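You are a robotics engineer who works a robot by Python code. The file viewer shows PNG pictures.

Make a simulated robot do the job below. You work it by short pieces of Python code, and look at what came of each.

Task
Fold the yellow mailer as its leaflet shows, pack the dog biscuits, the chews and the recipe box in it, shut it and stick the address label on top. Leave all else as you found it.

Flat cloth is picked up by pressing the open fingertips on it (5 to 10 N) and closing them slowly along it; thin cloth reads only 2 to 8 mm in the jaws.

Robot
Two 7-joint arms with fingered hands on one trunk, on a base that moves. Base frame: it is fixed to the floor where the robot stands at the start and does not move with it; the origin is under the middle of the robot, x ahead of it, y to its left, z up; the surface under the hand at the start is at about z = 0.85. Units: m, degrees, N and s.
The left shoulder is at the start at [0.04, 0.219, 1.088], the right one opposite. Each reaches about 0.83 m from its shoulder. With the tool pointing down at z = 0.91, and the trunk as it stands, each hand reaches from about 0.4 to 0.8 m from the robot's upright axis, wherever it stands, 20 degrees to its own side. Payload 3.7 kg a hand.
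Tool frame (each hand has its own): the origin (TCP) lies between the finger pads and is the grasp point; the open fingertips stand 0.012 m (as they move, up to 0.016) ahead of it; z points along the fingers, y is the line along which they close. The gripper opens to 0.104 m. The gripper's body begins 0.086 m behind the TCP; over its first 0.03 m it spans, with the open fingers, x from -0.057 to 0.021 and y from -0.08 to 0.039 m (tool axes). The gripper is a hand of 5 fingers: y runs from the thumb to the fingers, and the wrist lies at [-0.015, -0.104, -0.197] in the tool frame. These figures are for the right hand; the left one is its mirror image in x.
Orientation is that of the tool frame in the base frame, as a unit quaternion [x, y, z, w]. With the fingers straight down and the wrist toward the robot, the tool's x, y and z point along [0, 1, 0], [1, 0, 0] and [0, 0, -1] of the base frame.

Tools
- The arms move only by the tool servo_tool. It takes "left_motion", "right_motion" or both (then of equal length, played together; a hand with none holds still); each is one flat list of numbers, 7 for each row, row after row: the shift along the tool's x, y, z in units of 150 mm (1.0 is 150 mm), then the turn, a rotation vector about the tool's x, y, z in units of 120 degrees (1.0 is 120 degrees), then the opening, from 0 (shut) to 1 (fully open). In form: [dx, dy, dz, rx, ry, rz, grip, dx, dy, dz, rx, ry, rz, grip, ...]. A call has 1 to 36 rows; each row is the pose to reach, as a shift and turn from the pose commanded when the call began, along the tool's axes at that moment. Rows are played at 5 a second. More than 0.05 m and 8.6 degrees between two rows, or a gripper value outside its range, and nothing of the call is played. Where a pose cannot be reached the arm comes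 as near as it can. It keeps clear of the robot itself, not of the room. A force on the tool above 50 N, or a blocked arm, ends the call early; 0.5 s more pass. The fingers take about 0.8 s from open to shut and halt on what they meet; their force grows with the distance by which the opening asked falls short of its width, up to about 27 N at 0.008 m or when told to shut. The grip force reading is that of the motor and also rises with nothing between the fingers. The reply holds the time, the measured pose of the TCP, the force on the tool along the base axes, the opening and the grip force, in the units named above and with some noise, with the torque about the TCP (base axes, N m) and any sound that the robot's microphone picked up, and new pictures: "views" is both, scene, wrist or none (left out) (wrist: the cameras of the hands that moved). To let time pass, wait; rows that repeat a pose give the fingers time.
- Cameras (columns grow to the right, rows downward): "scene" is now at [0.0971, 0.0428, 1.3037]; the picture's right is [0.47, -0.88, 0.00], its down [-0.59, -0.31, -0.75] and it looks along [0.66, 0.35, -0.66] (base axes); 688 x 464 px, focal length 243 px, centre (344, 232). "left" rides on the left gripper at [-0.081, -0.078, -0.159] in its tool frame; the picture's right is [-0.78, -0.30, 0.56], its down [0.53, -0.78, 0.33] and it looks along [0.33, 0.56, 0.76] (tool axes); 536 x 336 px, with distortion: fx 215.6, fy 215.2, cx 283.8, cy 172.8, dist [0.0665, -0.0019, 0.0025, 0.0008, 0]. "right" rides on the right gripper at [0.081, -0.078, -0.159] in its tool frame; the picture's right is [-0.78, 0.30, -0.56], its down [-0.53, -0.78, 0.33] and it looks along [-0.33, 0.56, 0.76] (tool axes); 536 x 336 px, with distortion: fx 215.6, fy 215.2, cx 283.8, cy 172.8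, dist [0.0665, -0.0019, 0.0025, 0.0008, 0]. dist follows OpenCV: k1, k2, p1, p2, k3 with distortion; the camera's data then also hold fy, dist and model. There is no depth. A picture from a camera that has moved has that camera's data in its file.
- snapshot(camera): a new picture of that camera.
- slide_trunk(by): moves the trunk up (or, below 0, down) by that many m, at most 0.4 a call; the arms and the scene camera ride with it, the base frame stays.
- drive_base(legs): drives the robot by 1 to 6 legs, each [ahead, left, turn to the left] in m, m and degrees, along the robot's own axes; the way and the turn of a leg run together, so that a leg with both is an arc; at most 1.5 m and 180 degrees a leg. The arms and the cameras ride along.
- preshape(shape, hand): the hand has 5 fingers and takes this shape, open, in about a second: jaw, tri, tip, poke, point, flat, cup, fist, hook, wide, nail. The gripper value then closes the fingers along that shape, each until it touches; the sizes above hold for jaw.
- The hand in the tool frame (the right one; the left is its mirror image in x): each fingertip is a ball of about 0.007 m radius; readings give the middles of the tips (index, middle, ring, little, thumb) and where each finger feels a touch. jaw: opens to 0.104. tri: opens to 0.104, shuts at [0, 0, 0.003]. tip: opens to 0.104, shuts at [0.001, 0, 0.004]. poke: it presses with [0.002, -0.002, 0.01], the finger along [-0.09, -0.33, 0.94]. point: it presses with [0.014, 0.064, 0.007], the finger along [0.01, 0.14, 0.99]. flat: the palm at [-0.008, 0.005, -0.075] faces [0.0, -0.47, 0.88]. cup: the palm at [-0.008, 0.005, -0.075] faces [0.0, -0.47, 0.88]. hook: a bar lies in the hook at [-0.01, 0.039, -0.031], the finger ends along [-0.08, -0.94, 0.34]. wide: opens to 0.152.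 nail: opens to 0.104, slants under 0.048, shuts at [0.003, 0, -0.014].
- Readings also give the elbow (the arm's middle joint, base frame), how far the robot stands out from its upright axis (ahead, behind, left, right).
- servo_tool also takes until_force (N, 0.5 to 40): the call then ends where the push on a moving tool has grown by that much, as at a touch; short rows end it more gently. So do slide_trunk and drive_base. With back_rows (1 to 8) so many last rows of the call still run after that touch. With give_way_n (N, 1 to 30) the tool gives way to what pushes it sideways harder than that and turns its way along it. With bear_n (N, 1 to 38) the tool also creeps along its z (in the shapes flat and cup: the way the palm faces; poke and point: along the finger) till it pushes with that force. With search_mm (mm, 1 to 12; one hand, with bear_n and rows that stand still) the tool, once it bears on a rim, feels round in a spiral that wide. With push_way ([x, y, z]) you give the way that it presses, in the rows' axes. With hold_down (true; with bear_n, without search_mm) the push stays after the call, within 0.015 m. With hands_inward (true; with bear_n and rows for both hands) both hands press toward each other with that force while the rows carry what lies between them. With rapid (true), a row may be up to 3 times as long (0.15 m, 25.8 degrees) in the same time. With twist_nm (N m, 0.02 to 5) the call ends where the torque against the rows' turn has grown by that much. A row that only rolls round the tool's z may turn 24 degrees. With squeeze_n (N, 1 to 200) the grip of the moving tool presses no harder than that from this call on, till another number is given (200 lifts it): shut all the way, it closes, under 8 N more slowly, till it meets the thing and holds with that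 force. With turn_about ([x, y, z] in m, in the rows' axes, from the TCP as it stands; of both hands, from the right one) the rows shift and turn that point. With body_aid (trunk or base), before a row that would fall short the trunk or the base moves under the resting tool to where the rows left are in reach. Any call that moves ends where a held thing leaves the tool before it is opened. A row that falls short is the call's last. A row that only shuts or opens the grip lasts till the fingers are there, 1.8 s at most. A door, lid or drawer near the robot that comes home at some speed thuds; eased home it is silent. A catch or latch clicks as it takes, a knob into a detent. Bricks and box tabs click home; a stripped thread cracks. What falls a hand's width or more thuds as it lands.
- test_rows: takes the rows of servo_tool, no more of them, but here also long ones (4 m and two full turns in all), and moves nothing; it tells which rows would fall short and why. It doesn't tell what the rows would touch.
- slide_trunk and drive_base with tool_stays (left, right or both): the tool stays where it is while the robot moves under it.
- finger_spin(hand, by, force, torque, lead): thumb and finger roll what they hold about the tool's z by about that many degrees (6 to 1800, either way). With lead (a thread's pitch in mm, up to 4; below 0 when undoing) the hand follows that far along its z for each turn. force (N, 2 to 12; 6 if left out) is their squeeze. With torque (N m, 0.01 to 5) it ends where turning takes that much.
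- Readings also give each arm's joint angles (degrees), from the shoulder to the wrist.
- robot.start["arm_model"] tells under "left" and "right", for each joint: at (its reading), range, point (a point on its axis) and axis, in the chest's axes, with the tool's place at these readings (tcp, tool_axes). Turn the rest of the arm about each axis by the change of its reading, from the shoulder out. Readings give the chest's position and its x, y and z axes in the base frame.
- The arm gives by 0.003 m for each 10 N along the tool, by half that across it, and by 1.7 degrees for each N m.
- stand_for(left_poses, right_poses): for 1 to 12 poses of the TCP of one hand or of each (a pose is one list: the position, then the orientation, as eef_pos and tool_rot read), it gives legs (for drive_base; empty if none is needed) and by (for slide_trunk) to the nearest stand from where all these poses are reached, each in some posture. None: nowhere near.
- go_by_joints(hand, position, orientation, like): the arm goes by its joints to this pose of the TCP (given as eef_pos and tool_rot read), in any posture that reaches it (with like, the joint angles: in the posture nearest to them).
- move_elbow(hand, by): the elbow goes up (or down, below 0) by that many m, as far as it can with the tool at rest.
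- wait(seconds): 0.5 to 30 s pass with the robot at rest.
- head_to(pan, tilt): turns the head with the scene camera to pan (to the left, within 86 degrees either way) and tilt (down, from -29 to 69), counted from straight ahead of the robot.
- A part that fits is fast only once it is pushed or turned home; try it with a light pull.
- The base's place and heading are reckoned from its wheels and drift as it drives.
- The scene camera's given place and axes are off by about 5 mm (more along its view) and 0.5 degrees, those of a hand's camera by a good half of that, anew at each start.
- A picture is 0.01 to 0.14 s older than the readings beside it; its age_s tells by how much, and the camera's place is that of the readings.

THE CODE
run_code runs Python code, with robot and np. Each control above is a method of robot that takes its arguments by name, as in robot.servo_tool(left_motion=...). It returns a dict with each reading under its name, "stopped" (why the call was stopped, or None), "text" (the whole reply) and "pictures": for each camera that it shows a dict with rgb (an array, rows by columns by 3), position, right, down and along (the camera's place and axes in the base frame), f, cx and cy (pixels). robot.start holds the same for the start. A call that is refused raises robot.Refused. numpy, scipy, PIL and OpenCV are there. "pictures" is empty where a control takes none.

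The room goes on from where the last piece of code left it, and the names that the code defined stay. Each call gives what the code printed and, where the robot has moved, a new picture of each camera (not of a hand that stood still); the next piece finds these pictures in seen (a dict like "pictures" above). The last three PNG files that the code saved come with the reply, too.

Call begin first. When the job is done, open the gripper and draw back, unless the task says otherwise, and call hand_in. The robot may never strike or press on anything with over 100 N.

Request:
begin()

```text
The code runs in /workdir/runs/start0.
time: 0.0
left_eef_pos: [0.3206, 0.4072, 1.0846]
left_tool_rot: [0.707, 0.707, 0.0, 0.0]
left_contact_force: [-0.2, 0.2, 0.4]
left_ft_torque: [0.0, 0.02, 0.02]
left_gripper_width: 0.1034
left_gripper_force: 0.1
left_shape: jaw
left_fingertips: [[-0.0061, 0.0579, 0.002], [0.0114, 0.0601, 0.004], [0.0278, 0.0603, 0.0001], [0.0425, 0.0566, -0.0189], [0.0002, -0.0586, 0.0022]]
left_joint angles: [52.0, 112.9, -20.1, 122.3, 107.0, -75.2, 23.1]
left_elbow: [-0.042, 0.5142, 1.1762]
right_eef_pos: [0.4256, 0.0046, 1.0647]
right_tool_rot: [0.707, 0.707, 0.0, 0.001]
right_contact_force: [0.3, 0.1, 0.7]
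right_ft_torque: [0.0, 0.0, 0.04]
right_gripper_width: 0.1038
right_gripper_force: 0.0
right_shape: jaw
right_fingertips: [[0.0062, 0.0582, 0.0026], [-0.0109, 0.0594, 0.0038], [-0.0277, 0.0594, 0.0004], [-0.043, 0.057, -0.0187], [0.0003, -0.059, 0.0021]]
right_joint angles: [112.8, 18.4, -80.1, 108.2, -101.2, 99.1, -92.2]
right_elbow: [0.3217, -0.2998, 1.2088]
trunk travel left (down, up): [-0.325, 0.146]
robot x, y, heading: [0.0043, -0.0002, -0.1]
stands out: [0.502, 0.387, 0.59, 0.358]
chest position: [-0.0005, 0.0038, 1.0887]
chest axes: [[1.0, 0.0, -0.0005], [0.0, 1.0, -0.0018], [0.0005, 0.0018, 1.0]]
head pan, tilt: [27.9, 41.5]
at 0 s; pictures: scene, right, left
```

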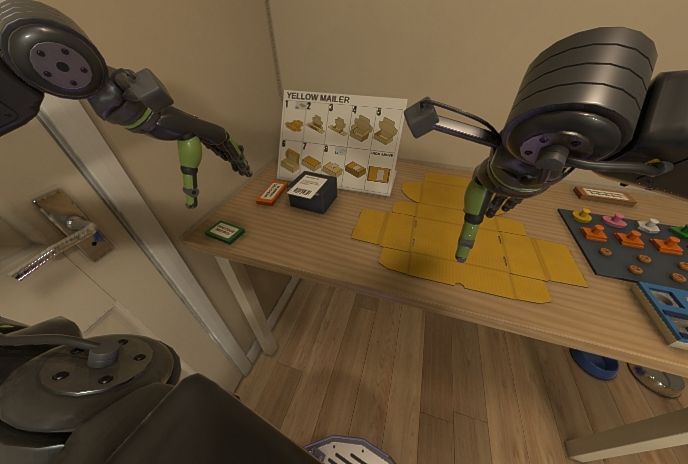

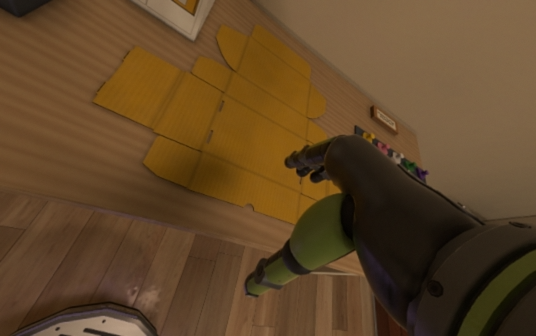

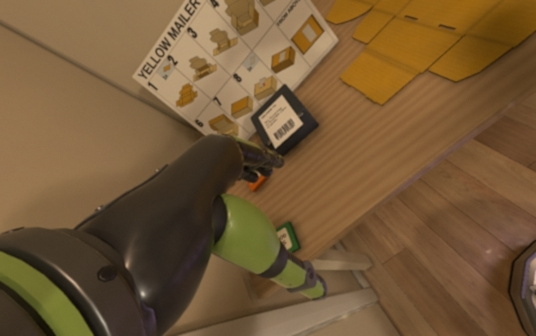

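```python
import numpy as np, cv2, os
from PIL import Image
print(robot.start.keys())
print({k:(v if k!='rgb' else v.shape) for k,v in robot.start['pictures']['scene'].items()})
print({k:(v if k!='rgb' else v.shape) for k,v in robot.start['pictures']['left'].items()})
def save(img,name,box=None,s=1):
    im=Image.fromarray(img)
    if box: im=im.crop(box)
    if s!=1: im=im.resize((int(im.width*s),int(im.height*s)),Image.LANCZOS)
    im.save(name)
P=robot.start['pictures']
save(P['scene']['rgb'],'a.png',(265,80,420,220),7)
save(P['scene']['rgb'],'b.png',(170,80,688,380),2.5)
print(robot.start['arm_model'])
print(os.getcwd())
```

```text
dict_keys(['stopped', 'text', 'time', 'left_eef_pos', 'left_tool_rot', 'left_contact_force', 'left_ft_torque', 'left_gripper_width', 'left_gripper_force', 'left_shape', 'left_fingertips', 'left_joint angles', 'left_elbow', 'right_eef_pos', 'right_tool_rot', 'right_contact_force', 'right_ft_torque', 'right_gripper_width', 'right_gripper_force', 'right_shape', 'right_fingertips', 'right_joint angles', 'right_elbow', 'trunk travel left (down, up)', 'robot x, y, heading', 'stands out', 'chest position', 'chest axes', 'head pan, tilt', 'pictures', 'arm_model'])
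{'position': array([0.0971, 0.0428, 1.3037]), 'right': array([ 0.4678, -0.8838,  0.0014]), 'down': array([-0.5863, -0.3115, -0.7478]), 'along': array([ 0.6614,  0.349 , -0.6639]), 'f': 243.1, 'cx': 344.0, 'cy': 232.0, 'age_s': 0.045, 'rgb': (464, 688, 3)}
{'position': array([0.2426, 0.3261, 1.2427]), 'right': array([-0.296 , -0.777 , -0.5555]), 'down': array([-0.7773,  0.5339, -0.3328]), 'along': array([ 0.5552,  0.3333, -0.7619]), 'f': 215.6, 'cx': 283.8, 'cy': 172.8, 'fy': 215.2, 'dist': array([ 0.0665, -0.0019,  0.0025,  0.0008,  0.    ]), 'model': 'radial', 'age_s': 0.047, 'rgb': (336, 536, 3)}
{'left': {'at': [51.99, 112.93, -20.13, 122.34, 107.04, -75.25, 23.07], 'range': [[-66.0, 170.0], [-23.0, 147.0], [-147.0, 147.0], [2.0, 144.0], [-164.0, 164.0], [-115.0, 115.0], [-172.0, 172.0]], 'point': [[0.0395, 0.1487, 0.0009], [0.0395, 0.2172, 0.001], [0.0103, 0.3048, 0.024], [-0.0414, 0.5119, 0.0885], [0.0432, 0.4932, 0.1295], [0.2152, 0.4176, 0.1955], [0.2483, 0.4177, 0.1515]], 'axis': [[0.0, -1.0, -0.0018], [0.6155, -0.0014, 0.7882], [0.307, -0.9206, -0.2414], [0.4697, 0.3672, -0.8028], [-0.8636, 0.3799, -0.3315], [-0.3129, -0.9193, -0.2385], [-0.6023, -0.0021, 0.7983]], 'slides': [False, False, False, False, False, False, False], 'tcp': [0.3197, 0.4031, -0.0018], 'tool_axes': [[0.0001, 1.0, 0.0028], [1.0, -0.0001, 0.0005], [0.0005, 0.0028, -1.0]]}, 'right': {'at': [112.81, 18.39, -80.11, 108.24, -101.25, 99.09, -92.19], 'range': [[-66.0, 170.0], [-23.0, 147.0], [-147.0, 147.0], [2.0, 144.0], [-164.0, 164.0], [-115.0, 115.0], [-172.0, 172.0]], 'point': [[0.0395, -0.1526, 0.0003], [0.0395, -0.2211, 0.0002], [0.1227, -0.2512, 0.0352], [0.3213, -0.3027, 0.1225], [0.3332, -0.2104, 0.1454], [0.3202, -0.014, 0.1755], [0.3534, -0.0139, 0.1316]], 'axis': [[0.0, -1.0, -0.0018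], [0.3881, 0.0016, -0.9216], [0.8746, -0.3161, 0.3678], [-0.4323, -0.1646, 0.8866], [-0.065, 0.9863, 0.1514], [-0.7978, 0.0397, -0.6016], [0.6021, 0.002, -0.7984]], 'slides': [False, False, False, False, False, False, False], 'tcp': [0.4248, 0.0015, -0.0216], 'tool_axes': [[0.0, 1.0, 0.0026], [1.0, 0.0, 0.0004], [0.0004, 0.0026, -1.0]]}}
/workdir/runs/start0
at 0 s; pictures: a.png, b.png
```

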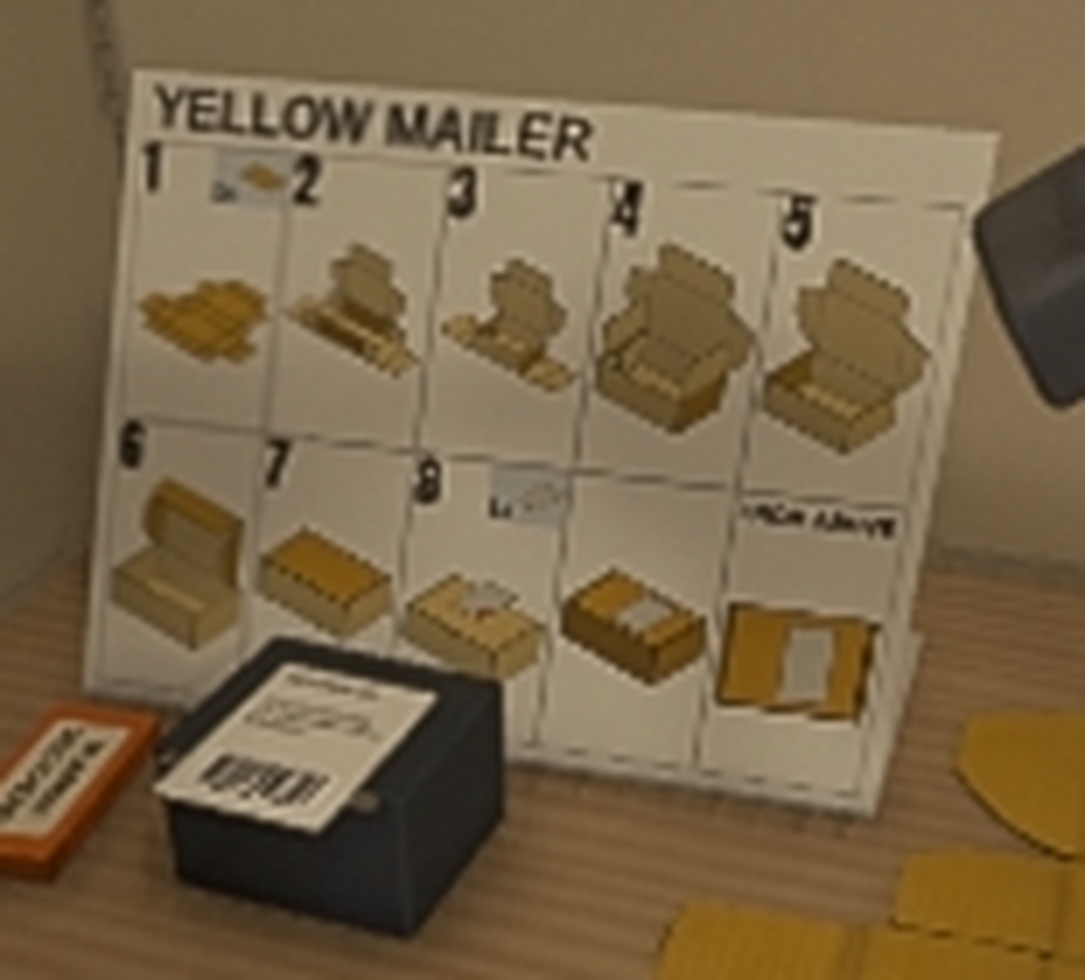

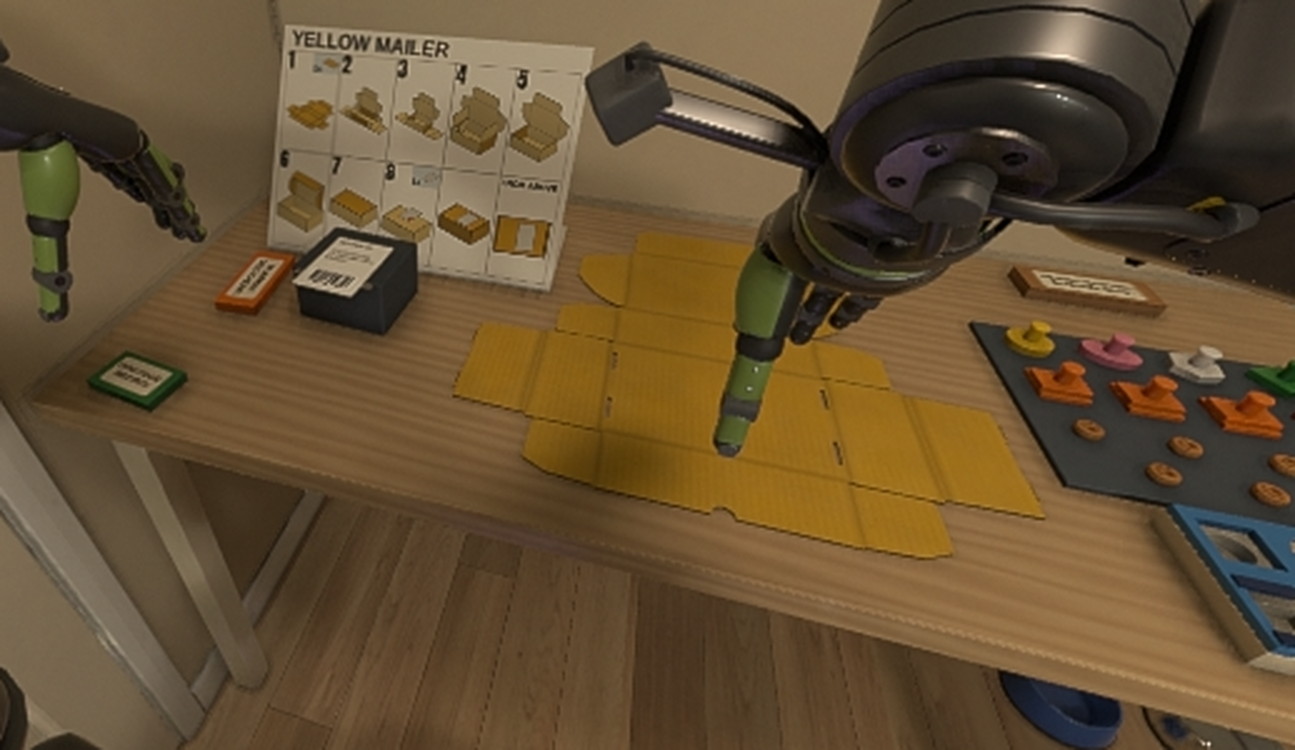

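```python
from scipy.spatial.transform import Rotation as Rot, Slerp
import time, json
np.set_printoptions(precision=4,suppress=True,linewidth=160)
S={'r':robot.start}
def upd(r):
    if 'left_eef_pos' in r: S['r']=r
    return r
def pose(h):
    r=S['r']; return np.array(r[h+'_eef_pos'],float), Rot.from_quat(r[h+'_tool_rot'])
def und(cam,uv):
    uv=np.array(uv,float).reshape(-1,2)
    if 'dist' in cam and cam.get('dist') is not None:
        K=np.array([[cam['f'],0,cam['cx']],[0,cam['fy'],cam['cy']],[0,0,1]])
        return cv2.undistortPoints(uv.reshape(-1,1,2),K,np.array(cam['dist'],float)).reshape(-1,2)
    return (uv-[cam['cx'],cam['cy']])/cam['f']
def ray(cam,uv):
    n=und(cam,uv)
    d=n[:,:1]*cam['right']+n[:,1:]*cam['down']+cam['along']
    return d/np.linalg.norm(d,axis=1,keepdims=True)
def onz(cam,uv,z):
    d=ray(cam,uv); o=np.array(cam['position'])
    return o+d*((z-o[2])/d[:,2:3])
def proj(cam,X):
    X=np.array(X,float).reshape(-1,3)-cam['position']
    c=np.stack([X@cam['right'],X@cam['down'],X@cam['along']],1)
    if 'dist' in cam and cam.get('dist') is not None:
        K=np.array([[cam['f'],0,cam['cx']],[0,cam['fy'],cam['cy']],[0,0,1]])
        return cv2.projectPoints(c,np.zeros(3),np.zeros(3),K,np.array(cam['dist'],float))[0].reshape(-1,2)
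    return c[:,:2]/c[:,2:]*cam['f']+[cam['cx'],cam['cy']]
def tri(pairs):
    A=np.zeros((3,3));b=np.zeros(3);L=[]
    for cam,uv in pairs:
        d=ray(cam,uv)[0];o=np.array(cam['position']);M=np.eye(3)-np.outer(d,d);A+=M;b+=M@o;L.append((M,o))
    X=np.linalg.solve(A,b)
    return X,[round(float(np.linalg.norm(M@(X-o))),4) for M,o in L]
def snap(c):
    return robot.snapshot(camera=c)['pictures'][c]
r=upd(robot.head_to(pan=-35,tilt=40))
H1=r['pictures']['scene']; save(H1['rgb'],'a.png',s=2)
r=upd(robot.head_to(pan=50,tilt=40))
H2=r['pictures']['scene']; save(H2['rgb'],'b.png',s=2)
print(r['text'])
```

```text
time: 3.7
left_eef_pos: [0.3206, 0.407, 1.0843]
left_tool_rot: [0.707, 0.707, -0.002, 0.0]
left_contact_force: [-0.9, 0.5, -0.3]
left_ft_torque: [-0.05, -0.01, 0.01]
left_gripper_width: 0.1034
left_gripper_force: 0.1
left_shape: jaw
left_fingertips: [[-0.0061, 0.0579, 0.002], [0.0114, 0.0601, 0.004], [0.0278, 0.0603, 0.0001], [0.0425, 0.0566, -0.0189], [0.0002, -0.0586, 0.0022]]
left_joint angles: [52.0, 112.9, -20.2, 122.3, 107.1, -75.2, 23.1]
left_elbow: [-0.042, 0.5142, 1.1762]
right_eef_pos: [0.4257, 0.0043, 1.065]
right_tool_rot: [0.707, 0.707, -0.001, 0.0]
right_contact_force: [-0.2, -0.6, 0.5]
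right_ft_torque: [0.01, -0.01, 0.01]
right_gripper_width: 0.1038
right_gripper_force: 0.1
right_shape: jaw
right_fingertips: [[0.0062, 0.0582, 0.0026], [-0.0109, 0.0594, 0.0038], [-0.0277, 0.0594, 0.0004], [-0.043, 0.057, -0.0187], [0.0003, -0.059, 0.0021]]
right_joint angles: [112.8, 18.4, -80.1, 108.2, -101.2, 99.1, -92.3]
right_elbow: [0.3225, -0.2987, 1.21]
trunk travel left (down, up): [-0.325, 0.146]
robot x, y, heading: [0.0043, -0.0002, -0.1]
stands out: [0.502, 0.387, 0.59, 0.358]
chest position: [-0.0005, 0.0039, 1.0887]
chest axes: [[1.0, 0.0, -0.0005], [0.0, 1.0, -0.0018], [0.0005, 0.0018, 1.0]]
head pan, tilt: [49.9, 40.0]
at 4 s; pictures: scene, a.png, b.png
```

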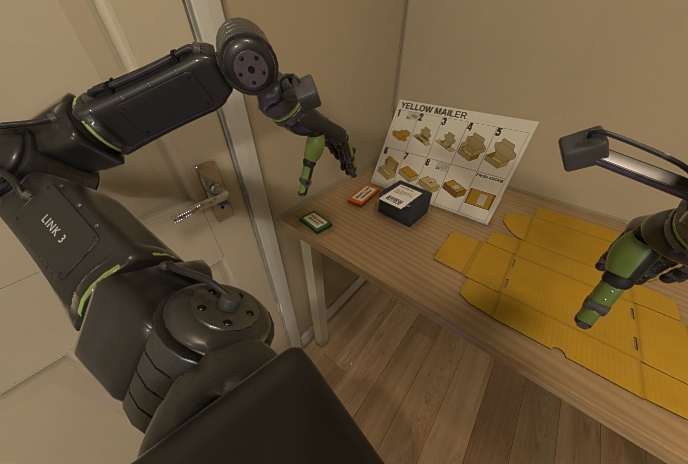

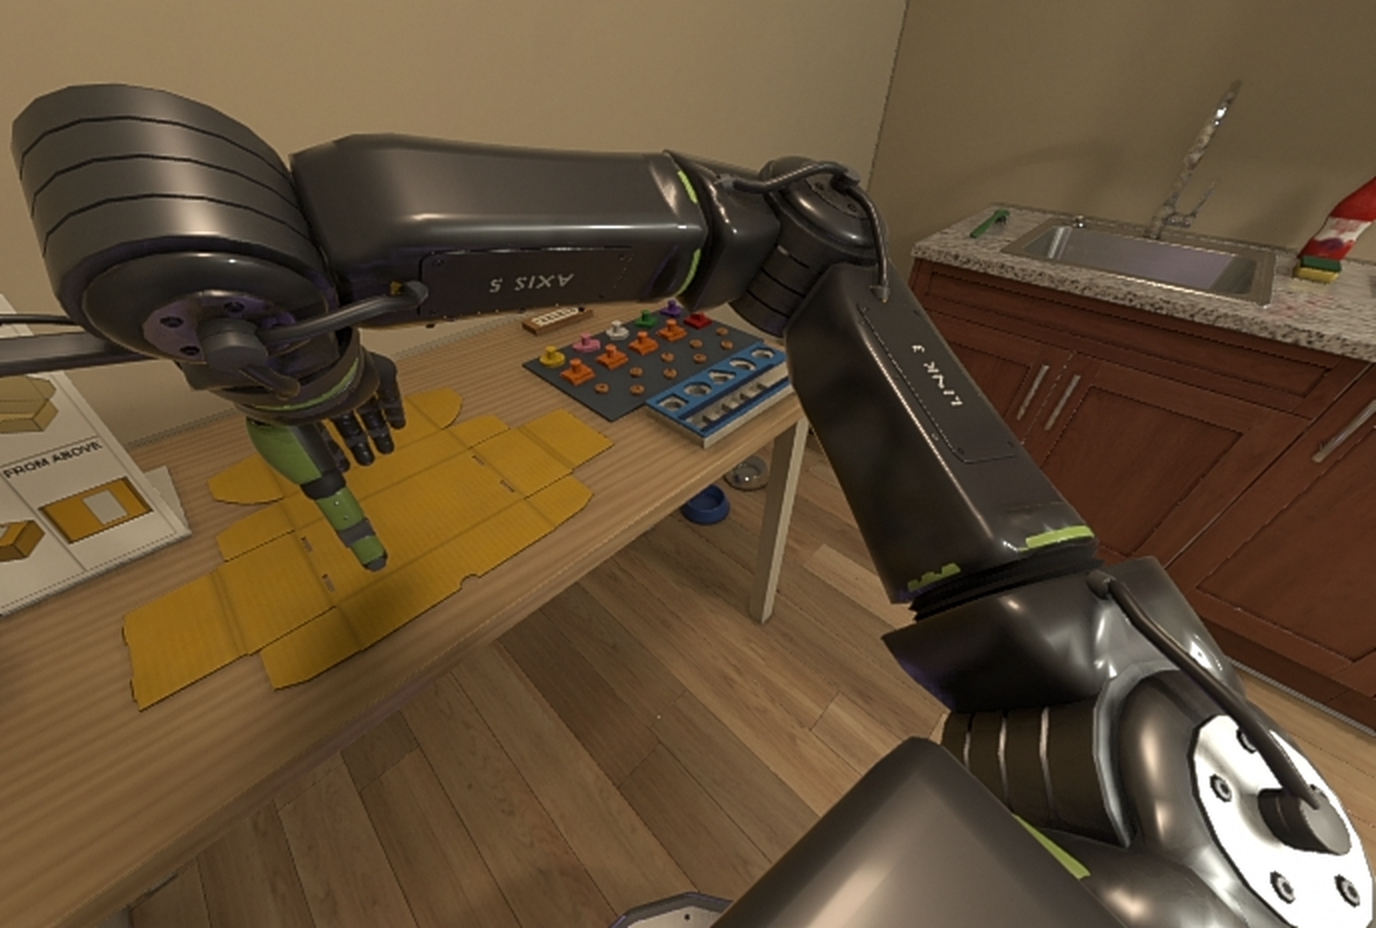

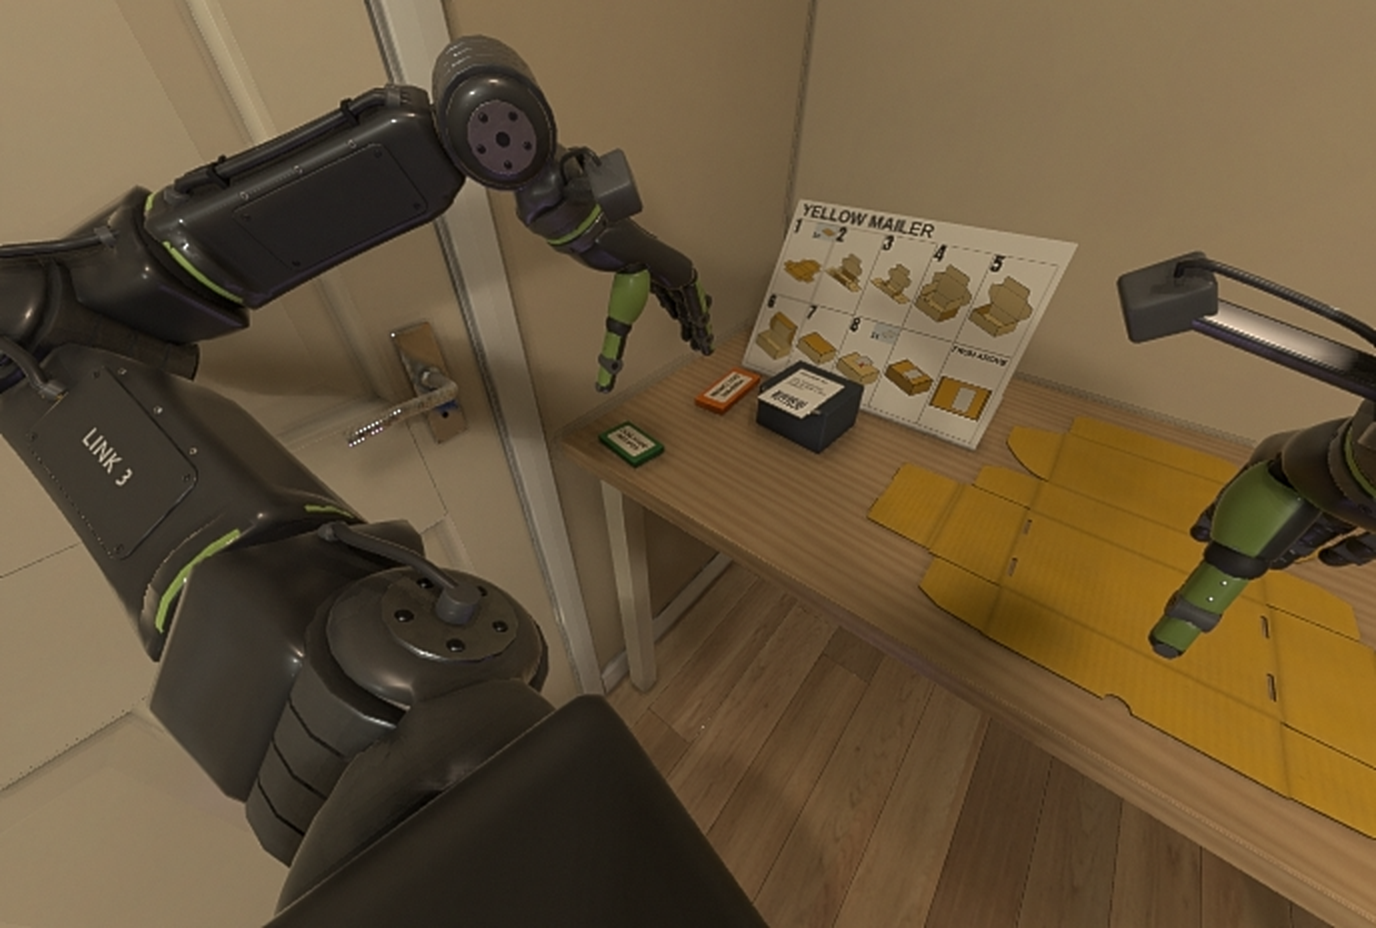

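```python
c=P['scene']
def show(cam,d,z):
    for k,uv in d.items(): print(k,onz(cam,uv,z)[0])
show(c,{'leaf BL':(277,178),'leaf BR':(390,196),'tab corner':(181,240),'tab front r':(680,378),'green':(225,231),'orange':(272,193),'dispfront':(324,213),'dispfl':(290,206),'notch':(460,284),'lidtip':(425,173),'left tip f':(352,238),'left tip b':(362,209),'right tip f':(587,287),'right tip b':(567,245),'brown':(604,196),'wall1':(420,166),'wall0':(277,160)},0.85)
for cam in [P['left'],P['right']]:
    print(proj(cam,[onz(c,(352,238),0.85)[0],onz(c,(362,209),0.85)[0]]))
print(tri([(c,(352,238)),(P['left'],(381,104)),(P['right'],(93,101))]))
print(tri([(c,(362,209)),(P['left'],(339,77)),(P['right'],(134,46))]))
print(tri([(c,(284,90)),(P['left'],(133,75))]))
print(tri([(c,(390,196)),(P['left'],(339,40)),(P['right'],(194,40))]))
```

```text
leaf BL [0.7006 0.6455 0.85  ]
leaf BR [0.7837 0.2298 0.85  ]
tab corner [0.3132 0.6557 0.85  ]
tab front r [ 0.4874 -0.3899  0.85  ]
green [0.3953 0.5798 0.85  ]
orange [0.6113 0.5935 0.85  ]
dispfront [0.5981 0.377  0.85  ]
dispfl [0.5787 0.4922 0.85  ]
notch [ 0.5155 -0.034   0.85  ]
lidtip [1.0004 0.1653 0.85  ]
left tip f [0.5375 0.2504 0.85  ]
left tip b [0.672  0.2823 0.85  ]
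right tip f [ 0.6406 -0.2872  0.85  ]
right tip b [ 0.781  -0.2661  0.85  ]
brown [ 1.1239 -0.4096  0.85  ]
wall1 [1.0498 0.1978 0.85  ]
wall0 [0.8206 0.7445 0.85  ]
[[378.9639 103.4003]
 [336.146   78.3952]]
[[ 95.274   98.7887]
 [134.3867  42.2129]]
(array([0.5314, 0.2485, 0.854 ]), [0.0016, 0.001, 0.0008])
(array([0.6598, 0.2763, 0.8582]), [0.0016, 0.0009, 0.0024])
(array([0.8265, 0.6578, 1.1155]), [0.0015, 0.0015])
(array([0.7663, 0.2255, 0.8592]), [0.0019, 0.0018, 0.0001])
at 4 s; pictures: none, as the robot has not moved
```

```python
G={'left':1.0,'right':1.0}
def Rax(x=None,y=None,z=None):
    def n(v): v=np.array(v,float); return v/np.linalg.norm(v)
    if z is not None and y is not None:
        z=n(z); y=np.array(y,float); y=n(y-z*(y@z)); x=np.cross(y,z)
    elif z is not None and x is not None:
        z=n(z); x=np.array(x,float); x=n(x-z*(x@z)); y=np.cross(z,x)
    else:
        y=n(y); x=np.array(x,float); x=n(x-y*(x@y)); z=np.cross(x,y)
    return Rot.from_matrix(np.stack([x,y,z],1))
def Rz(a): return Rot.from_euler('z',a,degrees=True)
def Rx(a): return Rot.from_euler('x',a,degrees=True)
def Ry(a): return Rot.from_euler('y',a,degrees=True)
DOWN=Rax(y=[1,0,0],z=[0,0,-1])
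def nsteps(a,b,dm,da):
    return max(1,int(np.ceil(max(np.linalg.norm(b[0]-a[0])/dm,np.degrees((a[1].inv()*b[1]).magnitude())/da)-1e-6)))
def interp(a,b,n):
    out=[];rv=(a[1].inv()*b[1]).as_rotvec()
    for i in range(1,n+1):
        t=i/n; out.append((a[0]+(b[0]-a[0])*t,a[1]*Rot.from_rotvec(rv*t),a[2]+(b[2]-a[2])*t))
    return out
def enc(p0,R0,seq):
    o=[]
    for p,R,g in seq:
        o+=list(R0.inv().apply(p-p0)/0.15)+list(np.degrees((R0.inv()*R).as_rotvec())/120)+[float(np.clip(g,0,1))]
    return [float(v) for v in o]
def fill(h,wps):
    p,R=pose(h); g=G[h]; out=[(p,R,g)]
    for w in wps:
        w=list(w)+[None]*(3-len(w))
        p=p if w[0] is None else np.array(w[0],float); R=R if w[1] is None else w[1]; g=g if w[2] is None else w[2]
        out.append((p,R,g))
    return out
def plan(left=None,right=None,dm=0.035,da=7.0,hold=0):
    W={h:fill(h,w) for h,w in (('left',left),('right',right)) if w is not None}
    L=max(len(w) for w in W.values())
    for w in W.values(): w+= [w[-1]]*(L-len(w))
    seq={h:[] for h in W}
    for i in range(1,L):
        n=max(nsteps(w[i-1],w[i],dm,da) for w in W.values())
        for h,w in W.items(): seq[h]+=interp(w[i-1],w[i],n)
    for h in seq: seq[h]+=[seq[h][-1]]*hold
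    return seq
def brief(r,hs=('left','right')):
    for h in hs:
        print(f" {h[0].upper()} p={np.array(r[h+'_eef_pos'])} F={r[h+'_contact_force']} w={r[h+'_gripper_width']} gf={r[h+'_gripper_force']} q={r[h+'_joint angles']}")
    ex=[l for l in r['text'].split('\n') if not any(l.startswith(k) for k in ('time:','left_eef','right_eef','left_tool_rot','right_tool_rot','left_contact_force:','right_contact_force:','left_ft','right_ft','left_gripper','right_gripper','left_shape','right_shape','left_fingertips','right_fingertips','left_joint','right_joint','left_elbow','right_elbow','trunk travel','robot x','stands out','chest ','head pan'))]
    if ex: print('  >>',' | '.join(ex))
    if r['stopped']: print('  STOP',r['stopped'])
def go(left=None,right=None,dm=0.035,da=7.0,hold=0,quiet=False,**kw):
    seq=plan(left,right,dm,da,hold)
    n=len(next(iter(seq.values()))); i=0
    base={h:pose(h) for h in seq}
    while i<n:
        a={h+'_motion':enc(*base[h],s[i:i+36]) for h,s in seq.items()}
        r=upd(robot.servo_tool(**a,**kw))
        for h,s in seq.items():
            e=s[min(i+36,n)-1]; G[h]=e[2]; base[h]=(e[0],e[1])
        i+=36
        if r['stopped']: break
    if not quiet:
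        brief(r,list(seq))
        for h,s in seq.items():
            p,R=pose(h); e=np.linalg.norm(p-s[-1][0]); ea=np.degrees((R.inv()*s[-1][1]).magnitude())
            if e>0.003 or ea>1.5: print('  off',h,(p-s[-1][0]),round(ea,1))
    return r
def test(left=None,right=None):
    a={}
    for h,w in (('left',left),('right',right)):
        if w is not None:
            f=fill(h,w); a[h+'_motion']=enc(f[0][0],f[0][1],f[1:])
    r=robot.test_rows(**a); print(r['text']); return r
CAMP={'left':np.array([-0.081,-0.078,-0.159]),'right':np.array([0.081,-0.078,-0.159])}
def campose(h,cpos,along,down):
    # tool pose with the hand camera at cpos
    s=1 if h=='left' else -1
    Cm=Rax(y=[0.53*s,-0.78,0.33],z=[0.33*s,0.56,0.76])
    Cw=Rax(y=down,z=along); R=Cw*Cm.inv()
    return np.array(cpos)-R.apply(CAMP[h]),R
p,R=campose('left',[0.50,0.40,1.12],[0.93,0.2,-0.40],[0,0,-1])
print(p,R.as_matrix())
test(left=[(p,R)])
p2,R2=np.array([0.58,0.42,1.06]),Rz(10)*Ry(-25)*DOWN
print(R2.as_matrix(),p2+R2.apply(CAMP['left']))
test(left=[(p2,R2)])
```

```text
[0.6589 0.4319 1.012 ] [[-0.0687  0.7363  0.6731]
 [ 0.7813  0.4592 -0.4226]
 [-0.6203  0.4969 -0.6069]]
every row is in reach
left fingertips at the last pose, as now bent (base frame): [[0.704, 0.451, 1.044], [0.704, 0.465, 1.033], [0.701, 0.48, 1.026], [0.685, 0.499, 1.027], [0.617, 0.403, 0.982]]
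[[-0.1736  0.8925  0.4162]
 [ 0.9848  0.1574  0.0734]
 [ 0.      0.4226 -0.9063]] [0.4583 0.3163 1.1711]
every row is in reach
left fingertips at the last pose, as now bent (base frame): [[0.634, 0.422, 1.083], [0.632, 0.439, 1.082], [0.628, 0.456, 1.086], [0.615, 0.469, 1.102], [0.528, 0.41, 1.034]]
at 4 s; pictures: scene
```

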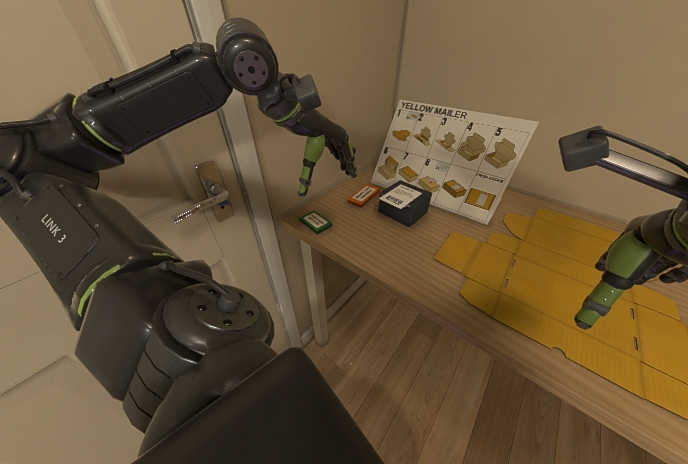

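```python
r=go(left=[(p,R)])
L1=snap('left'); save(L1['rgb'],'a.png',s=2.6)
```

```text
L p=[0.6577 0.4304 1.0117] F=[-0.6, -0.5, -0.6] w=0.1036 gf=0.0 q=[46.0, 62.1, -28.4, 83.7, 59.9, -28.6, 46.6]
  >> left joints allow a turn about the tool's z of: [0.0, -130.0] | the left forearm leant on something, up to 5 N | heard: thud
at 6 s; pictures: scene, left, a.png
```

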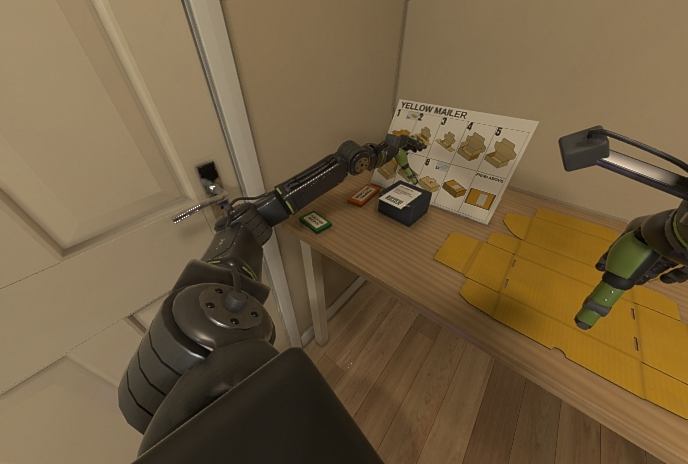

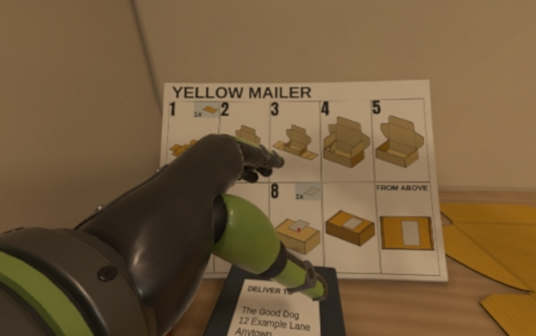

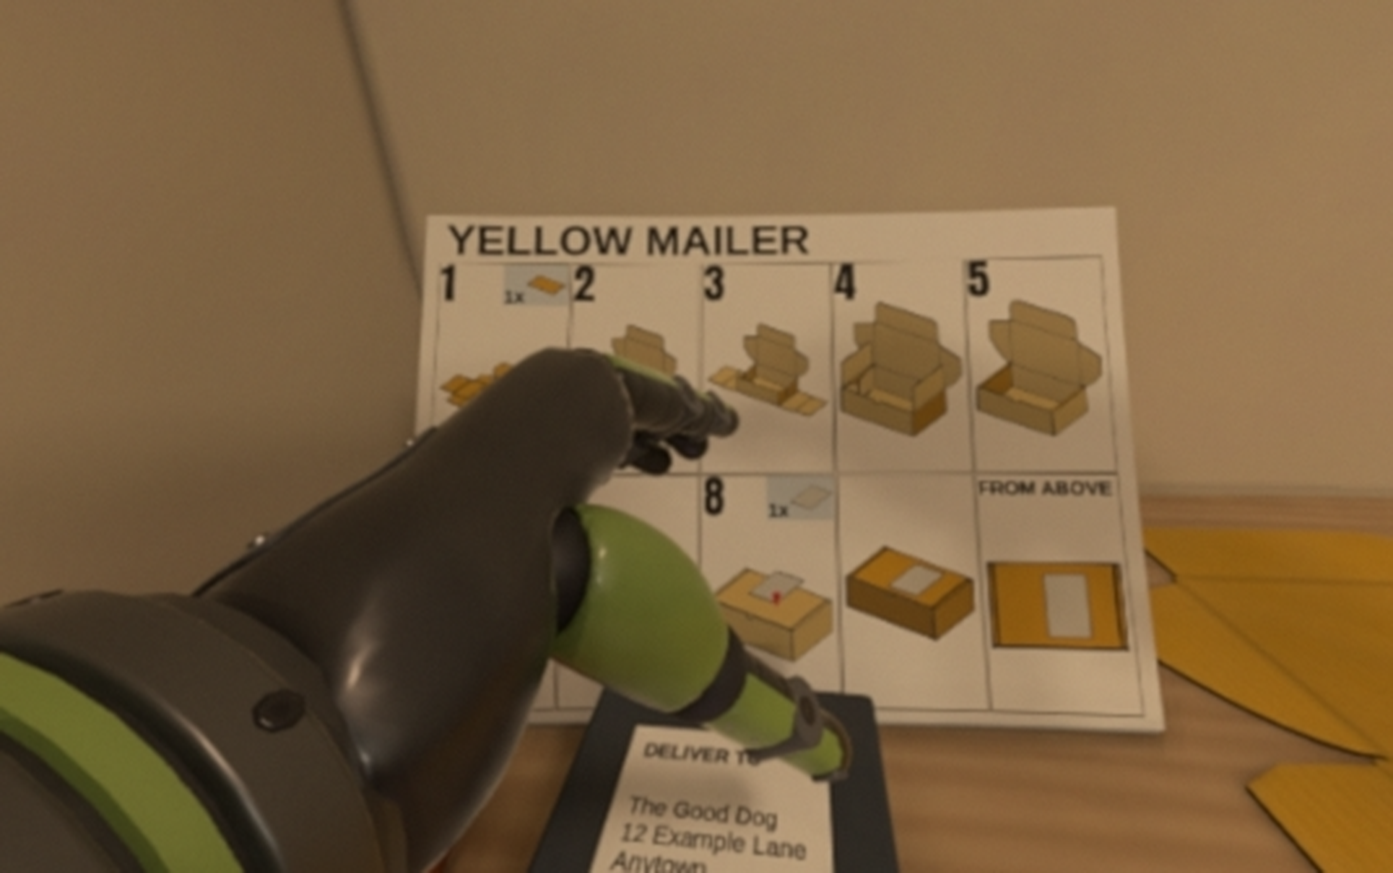

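```python
print(S['r']['text'])
A=H2['rgb'];B=seen['scene']['rgb']
box=(150,140,350,260)
im=np.concatenate([A[box[1]:box[3],box[0]:box[2]],B[box[1]:box[3],box[0]:box[2]]],0)
save(im,'a.png',s=5)
for uv in [(176,219),(226,194)]:
    d=ray(H2,uv)[0];o=H2['position']
    print([ (o+d*(y-o[1])/d[1]).round(3) for y in (0.55,0.6,0.65)])
print(onz(H2,[(296,352),(322,346)],0.0))
save(L1['rgb'],'b.png',(260,95,440,270),6.5)
```

```text
time: 6.3
left_eef_pos: [0.6577, 0.4304, 1.0117]
left_tool_rot: [0.521, 0.73, 0.026, 0.441]
left_contact_force: [-0.6, -0.5, -0.6]
left_ft_torque: [-0.01, 0.0, 0.01]
left_gripper_width: 0.1036
left_gripper_force: 0.0
left_shape: jaw
left_fingertips: [[-0.0061, 0.0579, 0.002], [0.0114, 0.0601, 0.004], [0.0278, 0.0603, 0.0001], [0.0425, 0.0566, -0.0189], [0.0002, -0.0586, 0.0022]]
left_joint angles: [46.0, 62.1, -28.4, 83.7, 59.9, -28.6, 46.6]
left_elbow: [0.1672, 0.4951, 0.9911]
right_eef_pos: [0.4256, 0.0043, 1.0651]
right_tool_rot: [0.707, 0.707, 0.0, 0.001]
right_contact_force: [-1.2, -0.1, 0.5]
right_ft_torque: [0.02, 0.02, -0.02]
right_gripper_width: 0.1038
right_gripper_force: 0.0
right_shape: jaw
right_fingertips: [[0.0062, 0.0582, 0.0026], [-0.0109, 0.0594, 0.0038], [-0.0277, 0.0594, 0.0004], [-0.043, 0.057, -0.0187], [0.0003, -0.059, 0.0021]]
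right_joint angles: [112.9, 18.4, -80.0, 108.4, -101.1, 99.2, -92.1]
right_elbow: [0.3229, -0.2997, 1.2119]
left joints allow a turn about the tool's z of: [0.0, -130.0]
the left forearm leant on something, up to 5 N
trunk travel left (down, up): [-0.325, 0.146]
robot x, y, heading: [0.0043, -0.0002, -0.1]
stands out: [0.714, 0.387, 0.566, 0.358]
chest position: [0.0013, 0.0019, 1.0871]
chest axes: [[1.0, 0.0, -0.0015], [0.0, 1.0, -0.0019], [0.0015, 0.0019, 1.0]]
head pan, tilt: [49.9, 40.0]
heard: thud
[array([0.071, 0.55 , 1.032]), array([0.071, 0.6  , 1.003]), array([0.07 , 0.65 , 0.975])]
[array([0.169, 0.55 , 1.048]), array([0.179, 0.6  , 1.021]), array([0.188, 0.65 , 0.994])]
[[0.2535 0.6692 0.    ]
 [0.3767 0.6066 0.    ]]
at 6 s; pictures: a.png, b.png
```

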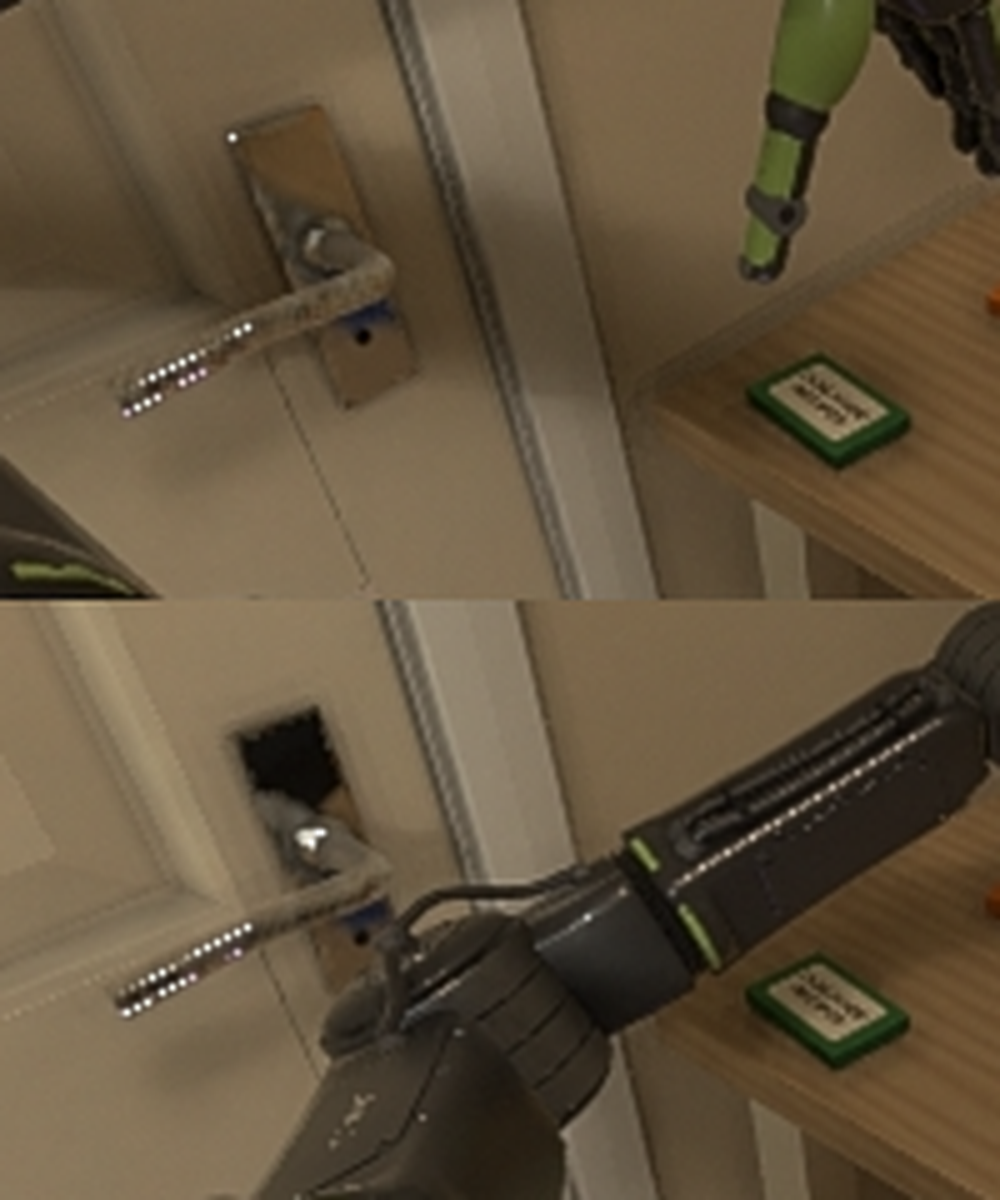

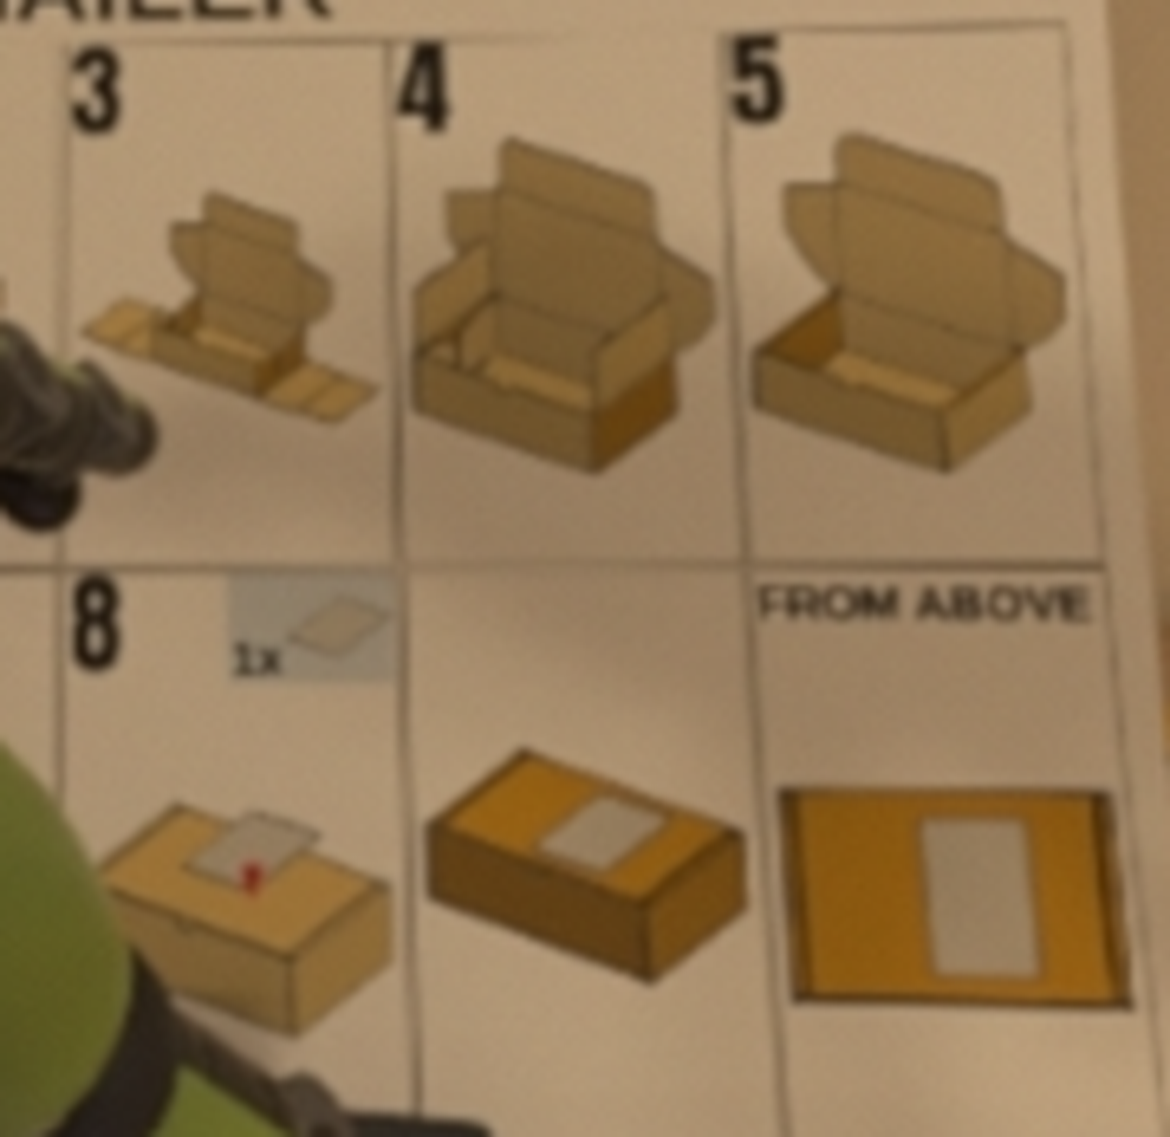

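```python
r=upd(robot.move_elbow(hand='left',by=-0.07)); brief(r,['left']); print(r['left_elbow'])
r=upd(robot.preshape(shape='fist',hand='left')); brief(r,['left']); print(r['left_fingertips'])
L2=snap('left'); save(L2['rgb'],'a.png',s=2.6)
```

```text
L p=[0.6592 0.4322 1.0112] F=[-0.7, 0.6, -0.6] w=0.1036 gf=0.0 q=[38.7, 46.4, -2.7, 83.5, 54.8, -43.5, 30.2]
[0.1911, 0.448, 0.9282]
 L p=[0.659  0.4311 1.0105] F=[-0.7, -0.5, -0.2] w=0.0 gf=0.1 q=[38.7, 46.5, -2.8, 83.6, 54.6, -43.4, 30.4]
[[-0.0059, -0.005, -0.0574], [0.0089, -0.0083, -0.0529], [0.0245, -0.01, -0.057], [0.0371, -0.0108, -0.0608], [-0.0204, 0.0211, -0.0203]]
at 9 s; pictures: scene, left, a.png
```

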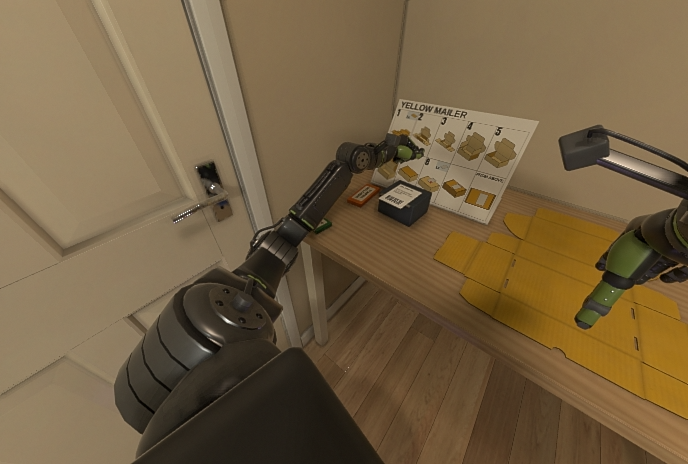

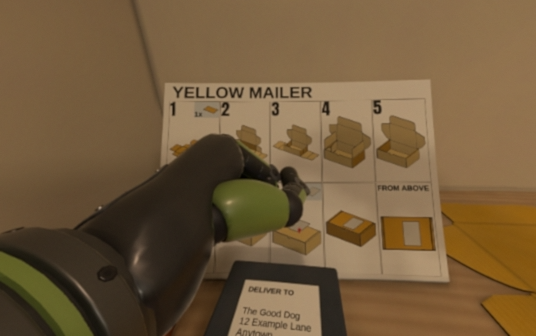

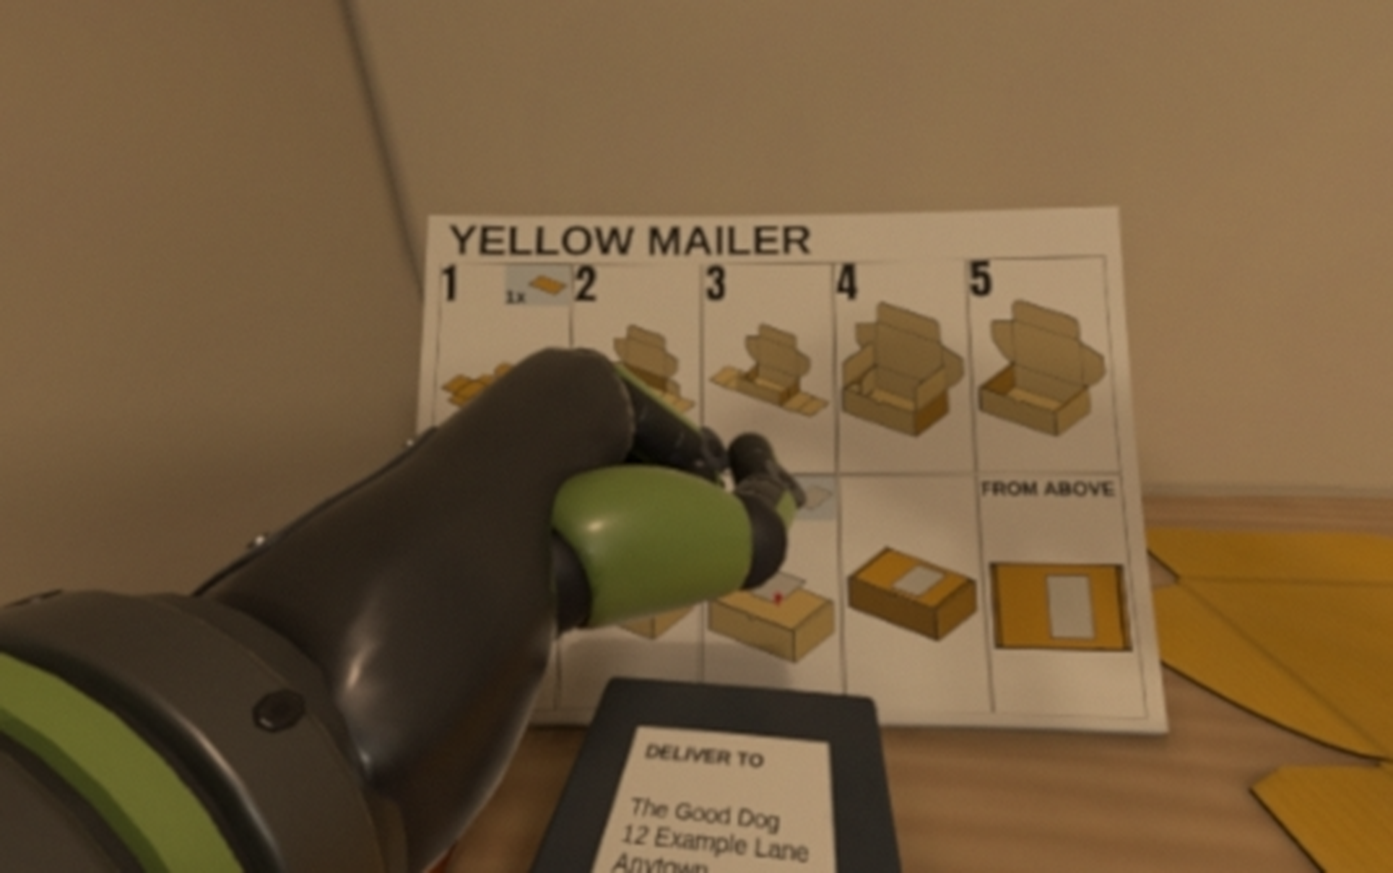

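```python
G['left']=0.0
a=np.radians(55);e=np.radians(-28)
p,R=campose('left',[0.53,0.44,1.11],[np.cos(a)*np.cos(e),np.sin(a)*np.cos(e),np.sin(e)],[0,0,-1])
print(p, p+R.apply([0.015,-0.104,-0.197]))
test(left=[(p,R)])
r=go(left=[(p,R)],dm=0.02,da=5); print(r['left_elbow'])
L3=snap('left'); save(L3['rgb'],'a.png',(268,40,536,300),5)
```

```text
[0.6188 0.5629 0.9878] [0.4361 0.4595 1.0638]
every row is in reach
left fingertips at the last pose, as now bent (base frame): [[0.578, 0.55, 1.029], [0.571, 0.555, 1.016], [0.558, 0.56, 1.007], [0.549, 0.564, 1.002], [0.622, 0.569, 1.025]]
 L p=[0.6187 0.5628 0.9899] F=[0.4, 0.3, 0.4] w=0.0 gf=0.2 q=[35.4, 37.2, 8.0, 89.8, -1.2, -62.3, 67.0]
  >> left joints allow a turn about the tool's z of: [60.0, -130.0]
[0.2046, 0.4145, 0.896]
at 12 s; pictures: scene, left, a.png
```

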